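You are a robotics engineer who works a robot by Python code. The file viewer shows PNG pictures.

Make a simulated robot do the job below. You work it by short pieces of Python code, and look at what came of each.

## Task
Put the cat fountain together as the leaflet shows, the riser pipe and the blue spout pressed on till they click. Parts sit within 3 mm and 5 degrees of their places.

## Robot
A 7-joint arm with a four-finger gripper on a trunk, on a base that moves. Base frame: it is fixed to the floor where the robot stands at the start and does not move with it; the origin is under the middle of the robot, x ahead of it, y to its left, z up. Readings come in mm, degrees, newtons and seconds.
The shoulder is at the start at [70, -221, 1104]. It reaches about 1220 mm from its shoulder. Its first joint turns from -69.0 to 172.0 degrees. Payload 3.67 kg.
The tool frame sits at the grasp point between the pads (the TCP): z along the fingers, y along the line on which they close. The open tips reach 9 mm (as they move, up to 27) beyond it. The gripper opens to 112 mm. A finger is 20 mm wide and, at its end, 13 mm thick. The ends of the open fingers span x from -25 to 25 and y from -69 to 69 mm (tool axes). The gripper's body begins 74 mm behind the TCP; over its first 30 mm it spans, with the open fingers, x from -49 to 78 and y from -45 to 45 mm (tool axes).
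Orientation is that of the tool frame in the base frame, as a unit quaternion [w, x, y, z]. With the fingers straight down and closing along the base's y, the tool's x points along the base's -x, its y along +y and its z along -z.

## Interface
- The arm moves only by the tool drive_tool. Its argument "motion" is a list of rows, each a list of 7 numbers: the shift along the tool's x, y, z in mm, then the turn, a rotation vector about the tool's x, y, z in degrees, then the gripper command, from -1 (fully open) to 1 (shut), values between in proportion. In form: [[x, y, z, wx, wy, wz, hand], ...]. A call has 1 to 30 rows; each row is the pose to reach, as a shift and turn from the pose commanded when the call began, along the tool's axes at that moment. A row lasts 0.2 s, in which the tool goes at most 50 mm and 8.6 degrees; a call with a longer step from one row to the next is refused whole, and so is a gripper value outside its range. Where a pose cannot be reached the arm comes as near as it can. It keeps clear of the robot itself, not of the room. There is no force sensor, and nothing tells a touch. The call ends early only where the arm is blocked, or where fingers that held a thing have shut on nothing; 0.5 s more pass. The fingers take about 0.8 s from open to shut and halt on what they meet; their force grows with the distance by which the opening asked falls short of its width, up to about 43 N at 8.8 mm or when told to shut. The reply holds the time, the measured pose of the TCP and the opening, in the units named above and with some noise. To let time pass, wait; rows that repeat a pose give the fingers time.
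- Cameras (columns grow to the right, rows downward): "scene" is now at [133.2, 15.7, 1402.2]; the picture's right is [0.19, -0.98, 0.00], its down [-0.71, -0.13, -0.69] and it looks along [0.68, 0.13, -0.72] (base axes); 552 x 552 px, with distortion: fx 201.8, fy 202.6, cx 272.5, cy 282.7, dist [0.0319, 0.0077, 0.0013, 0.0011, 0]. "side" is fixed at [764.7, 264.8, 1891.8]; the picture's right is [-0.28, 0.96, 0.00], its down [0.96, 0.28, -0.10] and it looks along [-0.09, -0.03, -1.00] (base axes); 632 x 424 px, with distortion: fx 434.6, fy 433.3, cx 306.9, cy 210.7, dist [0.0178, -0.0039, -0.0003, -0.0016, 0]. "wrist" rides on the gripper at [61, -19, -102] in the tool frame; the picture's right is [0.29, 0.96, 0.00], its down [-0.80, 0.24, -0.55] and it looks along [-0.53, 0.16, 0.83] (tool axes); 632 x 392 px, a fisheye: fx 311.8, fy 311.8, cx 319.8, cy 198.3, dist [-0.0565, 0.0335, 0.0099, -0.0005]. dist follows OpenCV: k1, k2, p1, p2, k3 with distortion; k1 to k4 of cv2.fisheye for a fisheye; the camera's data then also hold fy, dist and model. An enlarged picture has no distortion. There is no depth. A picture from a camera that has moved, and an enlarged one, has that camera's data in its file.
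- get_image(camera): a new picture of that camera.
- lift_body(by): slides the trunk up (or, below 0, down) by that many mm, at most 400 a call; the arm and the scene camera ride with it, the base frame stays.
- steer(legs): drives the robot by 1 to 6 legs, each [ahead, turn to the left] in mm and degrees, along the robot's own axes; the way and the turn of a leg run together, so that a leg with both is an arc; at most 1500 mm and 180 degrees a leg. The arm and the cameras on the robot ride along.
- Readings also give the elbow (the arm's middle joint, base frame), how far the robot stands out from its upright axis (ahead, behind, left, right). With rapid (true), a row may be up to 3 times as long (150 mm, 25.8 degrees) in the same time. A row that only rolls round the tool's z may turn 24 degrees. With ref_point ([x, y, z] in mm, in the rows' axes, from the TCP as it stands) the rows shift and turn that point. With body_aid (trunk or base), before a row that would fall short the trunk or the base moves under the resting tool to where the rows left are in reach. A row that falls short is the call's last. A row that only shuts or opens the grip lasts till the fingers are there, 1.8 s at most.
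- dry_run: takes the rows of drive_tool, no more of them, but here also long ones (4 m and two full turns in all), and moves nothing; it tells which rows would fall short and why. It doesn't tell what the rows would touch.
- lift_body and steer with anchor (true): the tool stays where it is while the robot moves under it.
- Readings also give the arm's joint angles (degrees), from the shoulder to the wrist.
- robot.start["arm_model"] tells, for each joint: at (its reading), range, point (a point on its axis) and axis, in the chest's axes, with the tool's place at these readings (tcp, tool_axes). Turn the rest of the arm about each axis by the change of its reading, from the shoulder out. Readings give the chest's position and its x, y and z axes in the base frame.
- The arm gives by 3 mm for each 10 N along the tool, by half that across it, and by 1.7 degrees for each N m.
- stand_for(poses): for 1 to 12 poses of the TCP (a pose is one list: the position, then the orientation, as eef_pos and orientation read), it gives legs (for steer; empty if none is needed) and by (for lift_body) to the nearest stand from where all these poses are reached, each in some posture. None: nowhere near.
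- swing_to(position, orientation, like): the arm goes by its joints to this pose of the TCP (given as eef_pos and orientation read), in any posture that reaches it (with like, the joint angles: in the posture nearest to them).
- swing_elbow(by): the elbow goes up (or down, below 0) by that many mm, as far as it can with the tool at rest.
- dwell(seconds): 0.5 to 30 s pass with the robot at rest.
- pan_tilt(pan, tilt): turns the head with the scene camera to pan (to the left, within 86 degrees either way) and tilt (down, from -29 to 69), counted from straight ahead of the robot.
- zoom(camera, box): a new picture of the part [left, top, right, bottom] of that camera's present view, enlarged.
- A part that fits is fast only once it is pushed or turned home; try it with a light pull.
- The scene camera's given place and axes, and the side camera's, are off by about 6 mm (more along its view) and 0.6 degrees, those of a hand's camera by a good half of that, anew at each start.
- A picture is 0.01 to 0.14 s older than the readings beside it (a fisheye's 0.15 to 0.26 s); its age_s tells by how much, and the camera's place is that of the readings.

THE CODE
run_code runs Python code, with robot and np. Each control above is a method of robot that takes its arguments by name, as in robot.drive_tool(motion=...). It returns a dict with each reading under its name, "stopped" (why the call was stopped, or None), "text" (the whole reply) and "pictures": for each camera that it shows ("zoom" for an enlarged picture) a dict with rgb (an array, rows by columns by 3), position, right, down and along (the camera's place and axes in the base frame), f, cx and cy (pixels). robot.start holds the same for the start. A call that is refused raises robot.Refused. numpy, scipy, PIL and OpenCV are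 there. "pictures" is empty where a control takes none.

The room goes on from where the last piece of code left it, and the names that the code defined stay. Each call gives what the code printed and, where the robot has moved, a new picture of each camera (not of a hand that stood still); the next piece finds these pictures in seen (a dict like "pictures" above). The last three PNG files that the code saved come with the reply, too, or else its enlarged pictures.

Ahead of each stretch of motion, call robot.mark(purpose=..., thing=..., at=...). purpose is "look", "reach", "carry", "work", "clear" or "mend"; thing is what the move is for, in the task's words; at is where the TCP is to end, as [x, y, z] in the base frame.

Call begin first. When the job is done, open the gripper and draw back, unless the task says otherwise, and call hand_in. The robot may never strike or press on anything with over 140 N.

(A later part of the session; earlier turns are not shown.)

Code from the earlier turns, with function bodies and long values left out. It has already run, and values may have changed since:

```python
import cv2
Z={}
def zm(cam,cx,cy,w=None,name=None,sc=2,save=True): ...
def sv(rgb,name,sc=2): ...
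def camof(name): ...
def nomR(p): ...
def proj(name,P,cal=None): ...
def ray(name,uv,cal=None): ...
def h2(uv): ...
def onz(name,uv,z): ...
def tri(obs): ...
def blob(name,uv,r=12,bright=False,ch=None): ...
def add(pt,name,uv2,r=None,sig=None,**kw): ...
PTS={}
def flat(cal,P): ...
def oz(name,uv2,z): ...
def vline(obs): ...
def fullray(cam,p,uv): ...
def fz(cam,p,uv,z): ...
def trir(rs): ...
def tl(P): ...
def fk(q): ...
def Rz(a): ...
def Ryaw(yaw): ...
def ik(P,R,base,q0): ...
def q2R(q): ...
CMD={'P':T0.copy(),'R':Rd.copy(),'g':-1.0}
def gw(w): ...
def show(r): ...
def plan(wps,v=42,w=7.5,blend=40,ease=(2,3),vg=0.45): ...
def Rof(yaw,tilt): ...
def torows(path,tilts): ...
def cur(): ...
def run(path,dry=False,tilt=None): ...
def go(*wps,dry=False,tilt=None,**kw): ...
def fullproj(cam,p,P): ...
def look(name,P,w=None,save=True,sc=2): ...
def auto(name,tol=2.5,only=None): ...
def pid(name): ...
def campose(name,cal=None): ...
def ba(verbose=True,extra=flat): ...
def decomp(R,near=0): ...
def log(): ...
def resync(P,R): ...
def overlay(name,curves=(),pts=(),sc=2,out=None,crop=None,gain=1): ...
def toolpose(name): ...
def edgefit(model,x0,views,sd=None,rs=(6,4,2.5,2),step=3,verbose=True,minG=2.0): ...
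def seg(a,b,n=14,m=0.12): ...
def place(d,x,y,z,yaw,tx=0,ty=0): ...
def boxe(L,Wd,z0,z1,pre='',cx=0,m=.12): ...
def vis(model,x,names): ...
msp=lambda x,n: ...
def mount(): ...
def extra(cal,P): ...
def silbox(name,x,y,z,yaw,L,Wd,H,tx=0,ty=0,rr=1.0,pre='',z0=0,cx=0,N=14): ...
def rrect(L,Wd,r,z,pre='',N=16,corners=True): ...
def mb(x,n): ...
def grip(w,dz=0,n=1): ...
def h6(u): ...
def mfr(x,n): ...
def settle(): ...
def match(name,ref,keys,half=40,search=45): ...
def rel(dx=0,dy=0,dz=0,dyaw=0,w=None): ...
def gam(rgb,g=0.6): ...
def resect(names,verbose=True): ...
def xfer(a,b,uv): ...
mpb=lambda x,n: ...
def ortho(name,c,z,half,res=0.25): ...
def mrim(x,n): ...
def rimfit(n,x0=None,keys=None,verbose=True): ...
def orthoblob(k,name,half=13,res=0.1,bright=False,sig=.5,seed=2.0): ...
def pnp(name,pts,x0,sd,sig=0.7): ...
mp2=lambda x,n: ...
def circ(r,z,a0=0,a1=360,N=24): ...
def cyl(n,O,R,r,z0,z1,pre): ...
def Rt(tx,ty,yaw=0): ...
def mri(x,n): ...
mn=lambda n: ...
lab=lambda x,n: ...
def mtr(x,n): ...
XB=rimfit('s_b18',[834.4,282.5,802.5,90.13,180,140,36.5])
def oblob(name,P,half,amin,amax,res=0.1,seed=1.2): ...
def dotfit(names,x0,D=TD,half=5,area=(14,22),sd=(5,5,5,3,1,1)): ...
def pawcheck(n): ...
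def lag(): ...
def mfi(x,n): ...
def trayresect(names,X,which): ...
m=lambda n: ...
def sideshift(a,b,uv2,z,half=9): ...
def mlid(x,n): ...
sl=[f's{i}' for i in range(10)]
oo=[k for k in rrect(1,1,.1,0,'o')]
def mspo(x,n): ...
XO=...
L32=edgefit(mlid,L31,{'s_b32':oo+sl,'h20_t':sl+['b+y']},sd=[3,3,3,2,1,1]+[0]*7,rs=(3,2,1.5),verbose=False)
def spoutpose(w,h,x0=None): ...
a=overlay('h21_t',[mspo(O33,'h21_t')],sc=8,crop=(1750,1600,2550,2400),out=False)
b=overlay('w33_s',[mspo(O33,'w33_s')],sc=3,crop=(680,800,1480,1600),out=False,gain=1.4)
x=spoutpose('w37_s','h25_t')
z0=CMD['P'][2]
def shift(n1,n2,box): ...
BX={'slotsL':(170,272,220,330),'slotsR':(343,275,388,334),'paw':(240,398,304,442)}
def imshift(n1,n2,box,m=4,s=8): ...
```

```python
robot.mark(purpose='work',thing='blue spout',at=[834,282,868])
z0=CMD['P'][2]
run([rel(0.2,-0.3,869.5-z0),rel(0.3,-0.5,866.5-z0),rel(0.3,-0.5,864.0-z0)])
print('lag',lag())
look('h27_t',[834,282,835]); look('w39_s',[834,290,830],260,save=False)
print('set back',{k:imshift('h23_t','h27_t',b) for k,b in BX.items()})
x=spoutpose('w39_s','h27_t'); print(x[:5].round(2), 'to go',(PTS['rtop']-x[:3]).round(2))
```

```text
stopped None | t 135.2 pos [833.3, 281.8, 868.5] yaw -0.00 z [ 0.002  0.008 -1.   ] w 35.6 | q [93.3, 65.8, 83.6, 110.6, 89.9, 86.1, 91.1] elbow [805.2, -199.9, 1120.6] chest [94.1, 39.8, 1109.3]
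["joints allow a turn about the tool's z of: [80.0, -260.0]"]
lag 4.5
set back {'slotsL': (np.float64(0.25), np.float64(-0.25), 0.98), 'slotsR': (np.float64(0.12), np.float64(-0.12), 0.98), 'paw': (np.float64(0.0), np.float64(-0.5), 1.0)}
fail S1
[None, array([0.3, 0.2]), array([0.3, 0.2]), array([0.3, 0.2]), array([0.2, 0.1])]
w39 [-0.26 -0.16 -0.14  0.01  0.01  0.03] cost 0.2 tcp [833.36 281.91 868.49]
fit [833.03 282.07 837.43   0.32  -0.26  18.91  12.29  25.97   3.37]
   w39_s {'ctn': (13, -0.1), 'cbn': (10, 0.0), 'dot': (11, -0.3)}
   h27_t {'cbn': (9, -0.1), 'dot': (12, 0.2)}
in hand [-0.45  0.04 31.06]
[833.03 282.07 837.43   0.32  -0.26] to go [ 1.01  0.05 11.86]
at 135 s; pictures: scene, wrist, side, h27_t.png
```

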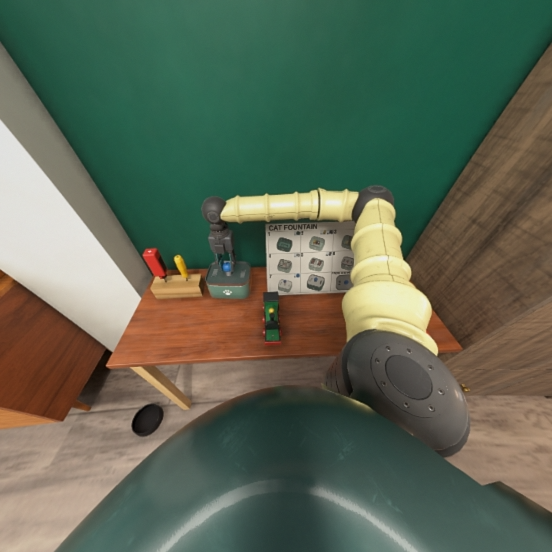

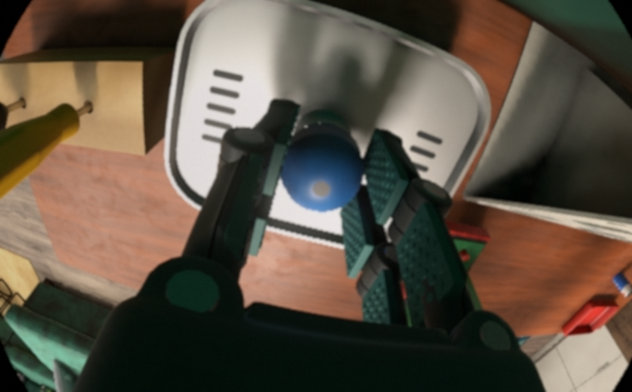

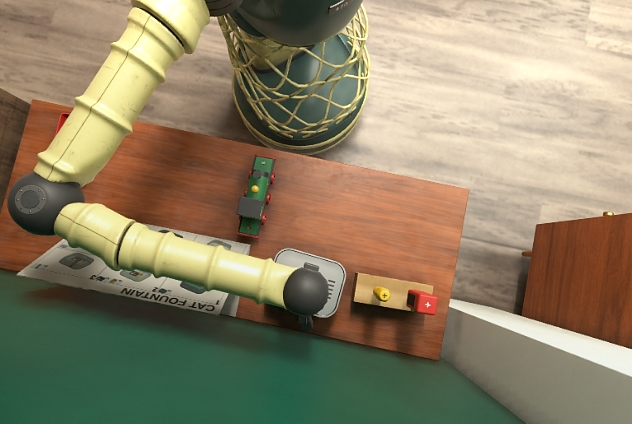

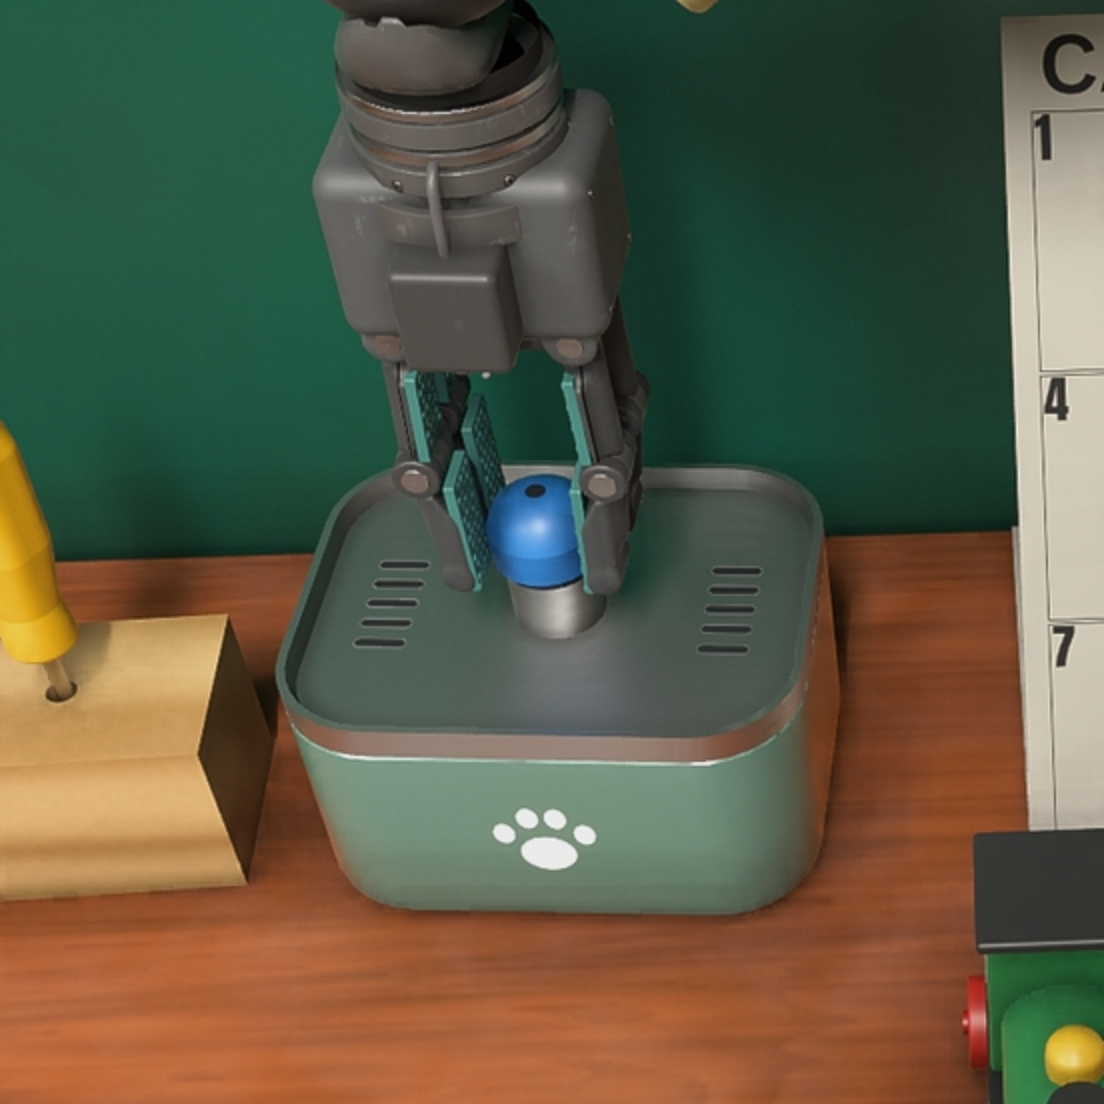

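```python
robot.mark(purpose='clear',thing='blue spout',at=[700,190,990])
grip(56,dz=3)
c=cur()
go((c[0],c[1],925,c[3],gw(66)),(700,190,990,c[3],gw(100)))
look('h28_t',[834,282,800]); zm('side',306,283,None,'s_b40')
```

```text
stopped None | t 136.0 pos [834.1, 281.6, 867.5] yaw 0.11 z [ 0.004 -0.002 -1.   ] w 55.9 | q [93.4, 65.7, 83.5, 110.5, 89.9, 86.5, 91.2] elbow [805.6, -199.6, 1120.4] chest [94.8, 40.7, 1107.5]
["joints allow a turn about the tool's z of: [80.0, -260.0]"]
stopped None | t 138.4 pos [698.9, 190.7, 991.3] yaw 0.11 z [-0.     0.002 -1.   ] w 100.8 | q [102.8, 75.0, 90.0, 131.3, 100.7, 97.0, 103.4] elbow [773.3, -280.9, 1144.1] chest [94.4, 40.6, 1107.5]
["joints allow a turn about the tool's z of: [70.0, -270.0]"]
at 138 s; pictures: scene, wrist, side, h28_t.png, s_b40.png
```

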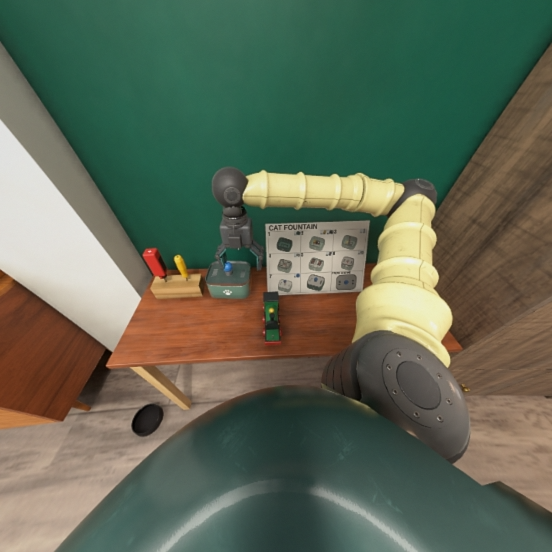

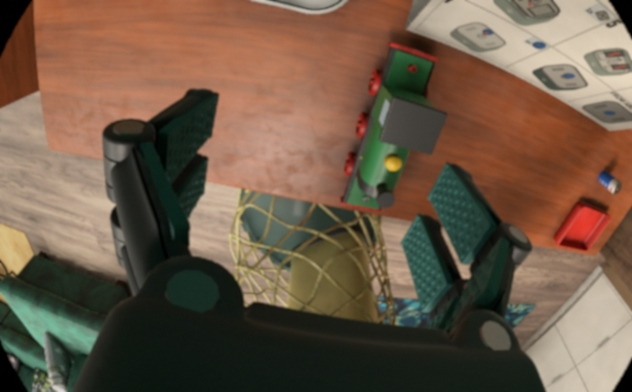

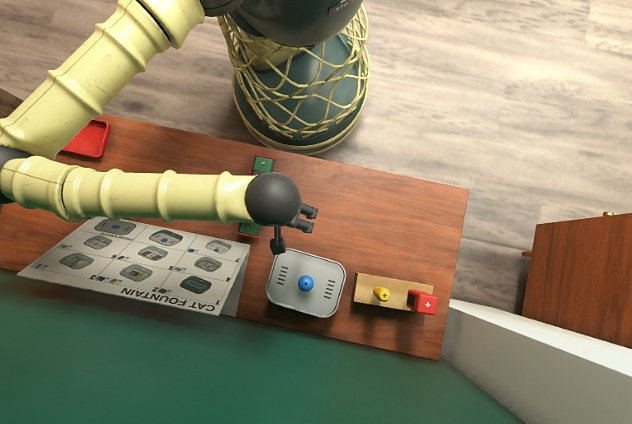

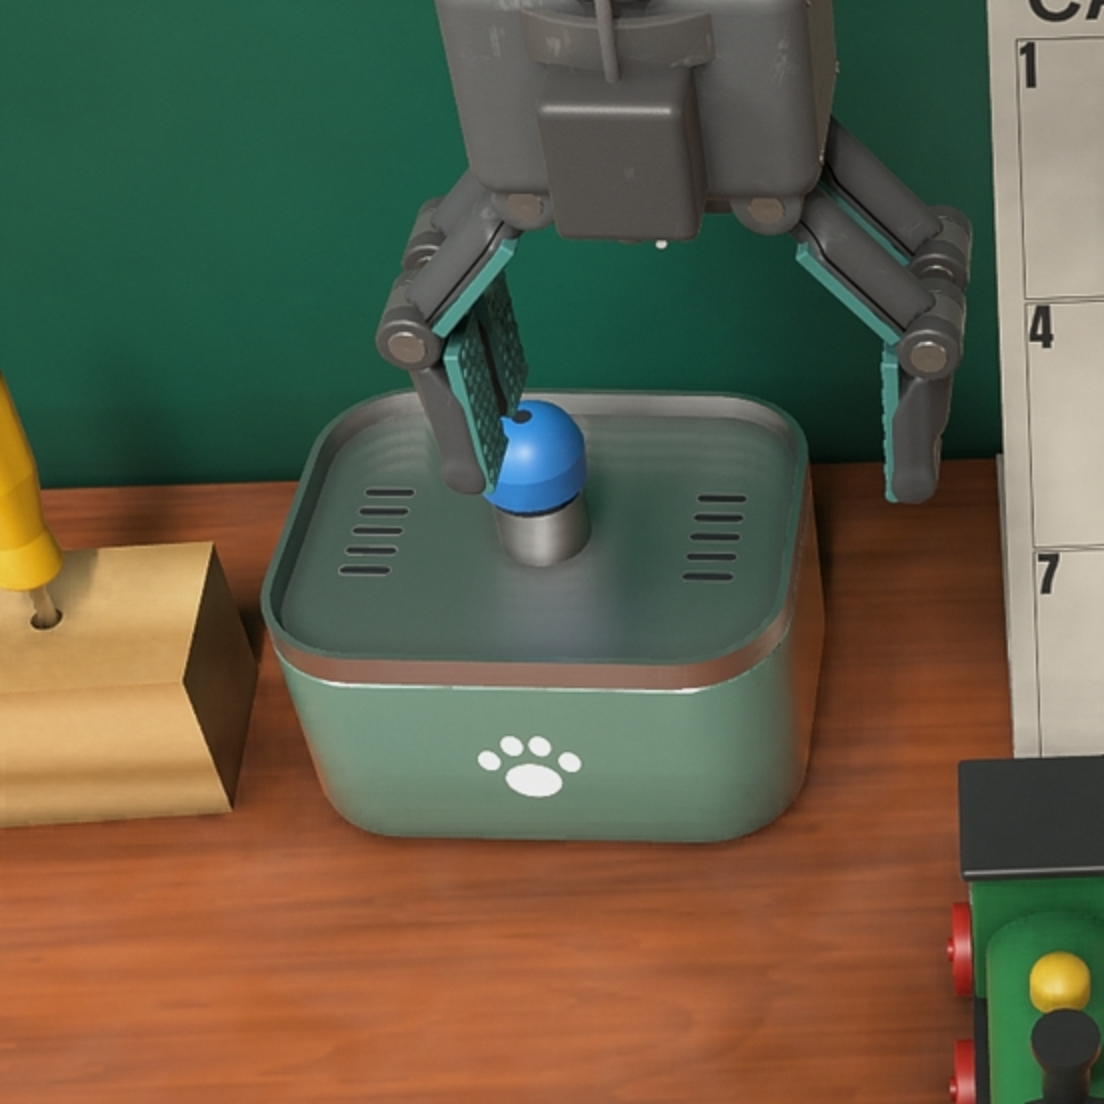

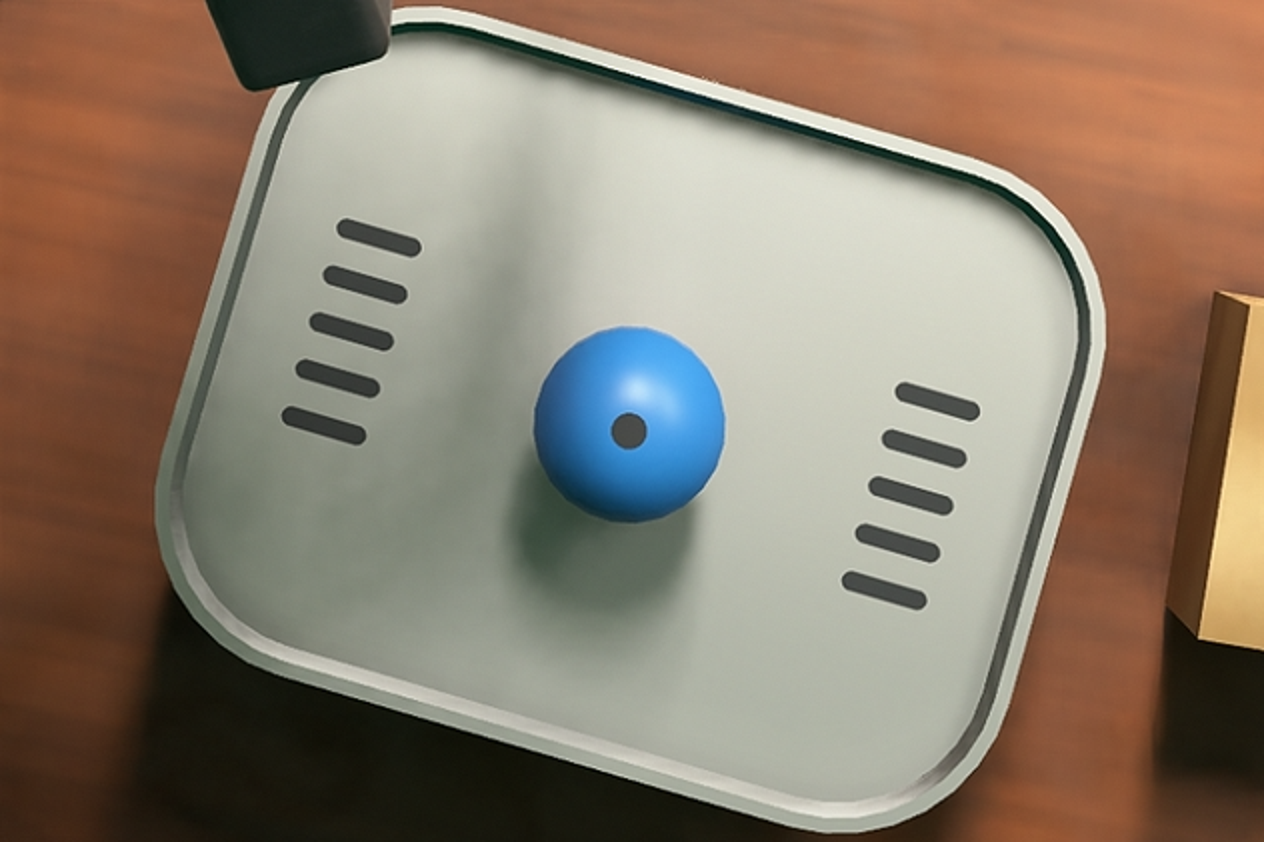

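```python
pawcheck('h28_t')
L40=edgefit(mlid,L32,{'s_b40':oo+sl,'h28_t':sl+['b+y']},sd=[3,3,3,2,1,1]+[0]*7,rs=(3,2,1.5))
O40=edgefit(mspo,np.r_[834,282.2,837.3,0,0,XO[5:]],{'s_b40':['dot','ctn'],'h28_t':['dot','cbn']},sd=[3,3,3,2,2,0,0,0,0],rs=(4,2,1.5))
print('lid',L40[:6].round(2),'spout',O40[:5].round(2),'basin',XB[:4])
p=robot.zoom(camera='scene',box=[260,203,372,315])['pictures']['zoom']; sv(p['rgb'],'leaf_end',2)
p=robot.zoom(camera='wrist',box=[526,150,632,256])['pictures']['zoom']; sv(p['rgb'],'right_end',1)
sv(np.hstack([robot.start['pictures']['side']['rgb'],robot.get_image(camera='side')['pictures']['side']['rgb']]),'before_after',1)
```

```text
paw shift px [-0.13 -0.1 ]
fit [834.22 282.2  797.99  90.02  -0.     0.32 180.12 140.11  36.41  18.22   6.27   6.85   1.88]
   s_b40 {'o+x': (16, 0.0), 'o+y': (16, 0.0), 'o-x': (16, 0.1), 'o-y': (16, -0.2), 'oc0': (7, 0.2), 'oc1': (3, 0.2), 'oc2': (7, 0.1), 'oc3': (7, -0.0), 's0': (16, -0.4), 's1': (16, -0.3), 's2': (16, -0.3), 's3': (16, -0.3), 's4': (16, -0.2), 's5': (16, -0.3), 's6': (16, -0.3), 's7': (16, -0.3), 's8': (16, -0.3), 's9': (16, -0.3)}
   h28_t {'s0': (16, 0.4), 's1': (16, 0.6), 's2': (16, 0.5), 's3': (16, 0.4), 's4': (16, 0.4), 's5': (16, 0.4), 's6': (16, 0.4), 's7': (16, 0.4), 's8': (16, 0.4), 's9': (16, 0.3), 'b+y': (16, -0.0)}
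fit [833.3  281.65 837.43  -0.35   1.36  18.91  12.29  25.97   3.37]
   s_b40 {'dot': (12, -0.2), 'ctn': (14, 0.1)}
   h28_t {'dot': (12, 0.2), 'cbn': (12, 0.1)}
lid [834.22 282.2  797.99  90.02  -0.     0.32] spout [833.3  281.65 837.43  -0.35   1.36] basin [834.32474999 282.2585396  802.5         90.13608792]
at 138 s; pictures: leaf_end.png, right_end.png, before_after.png
```

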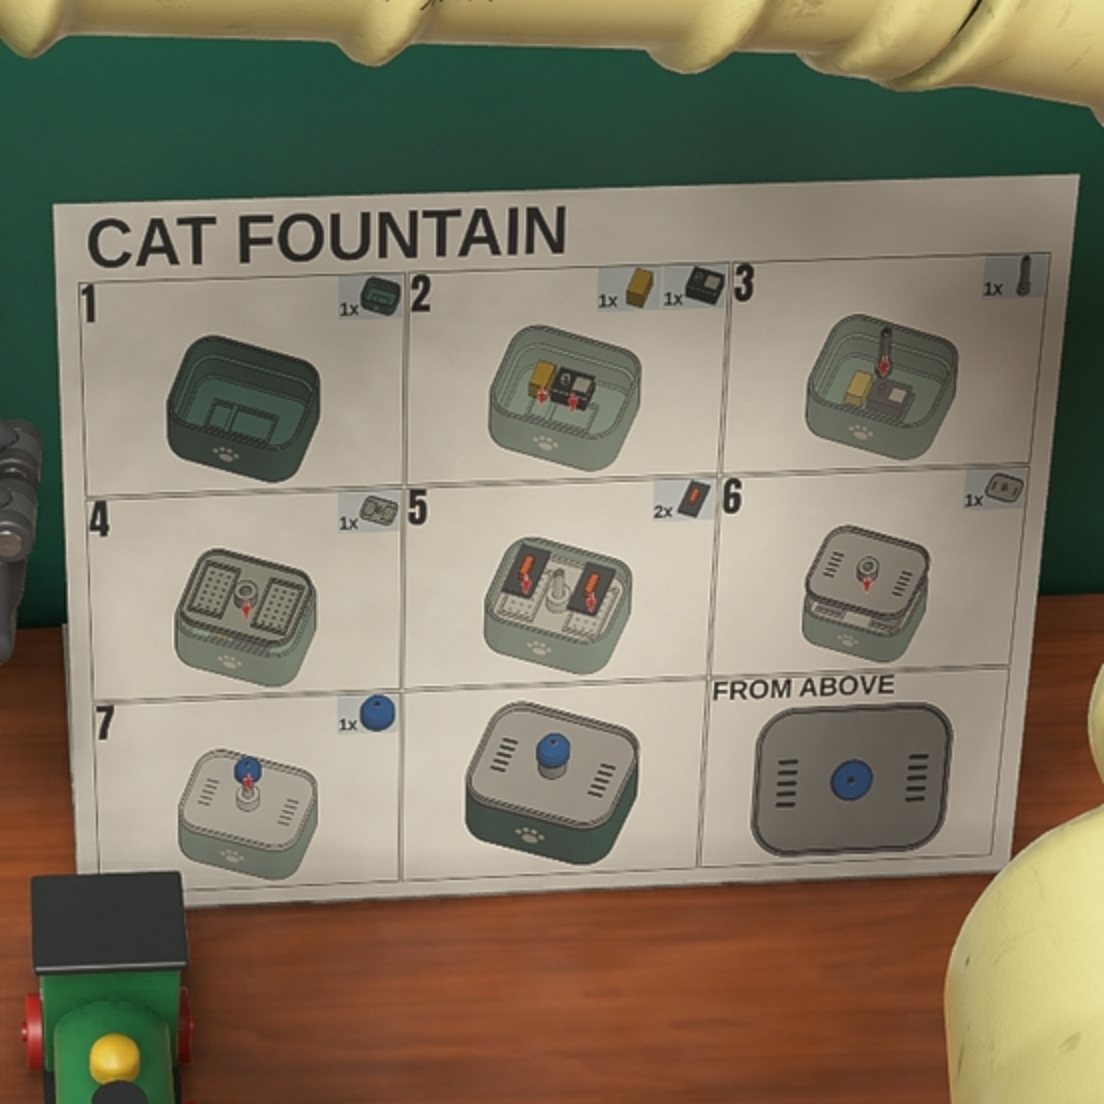

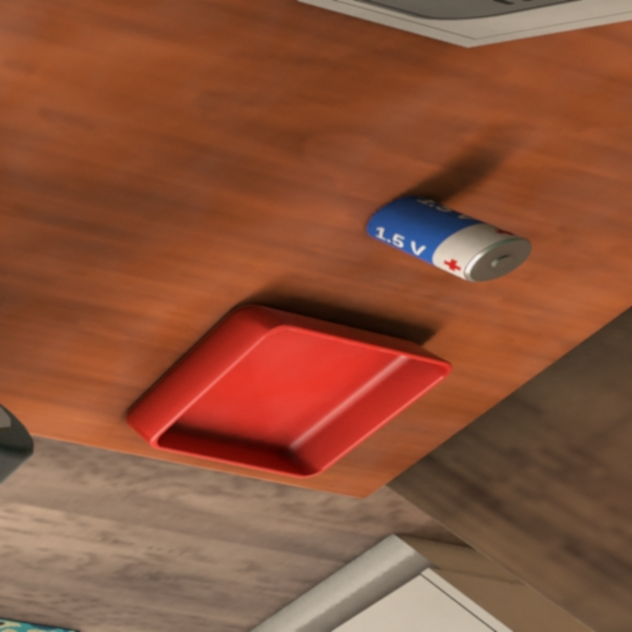

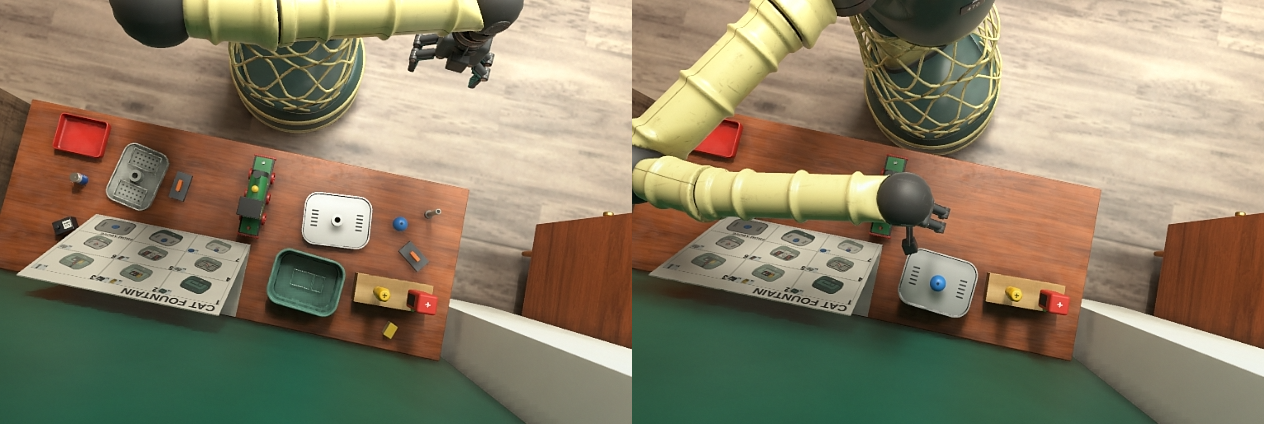

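Request:
hand_in()

```text
Handed in.
```

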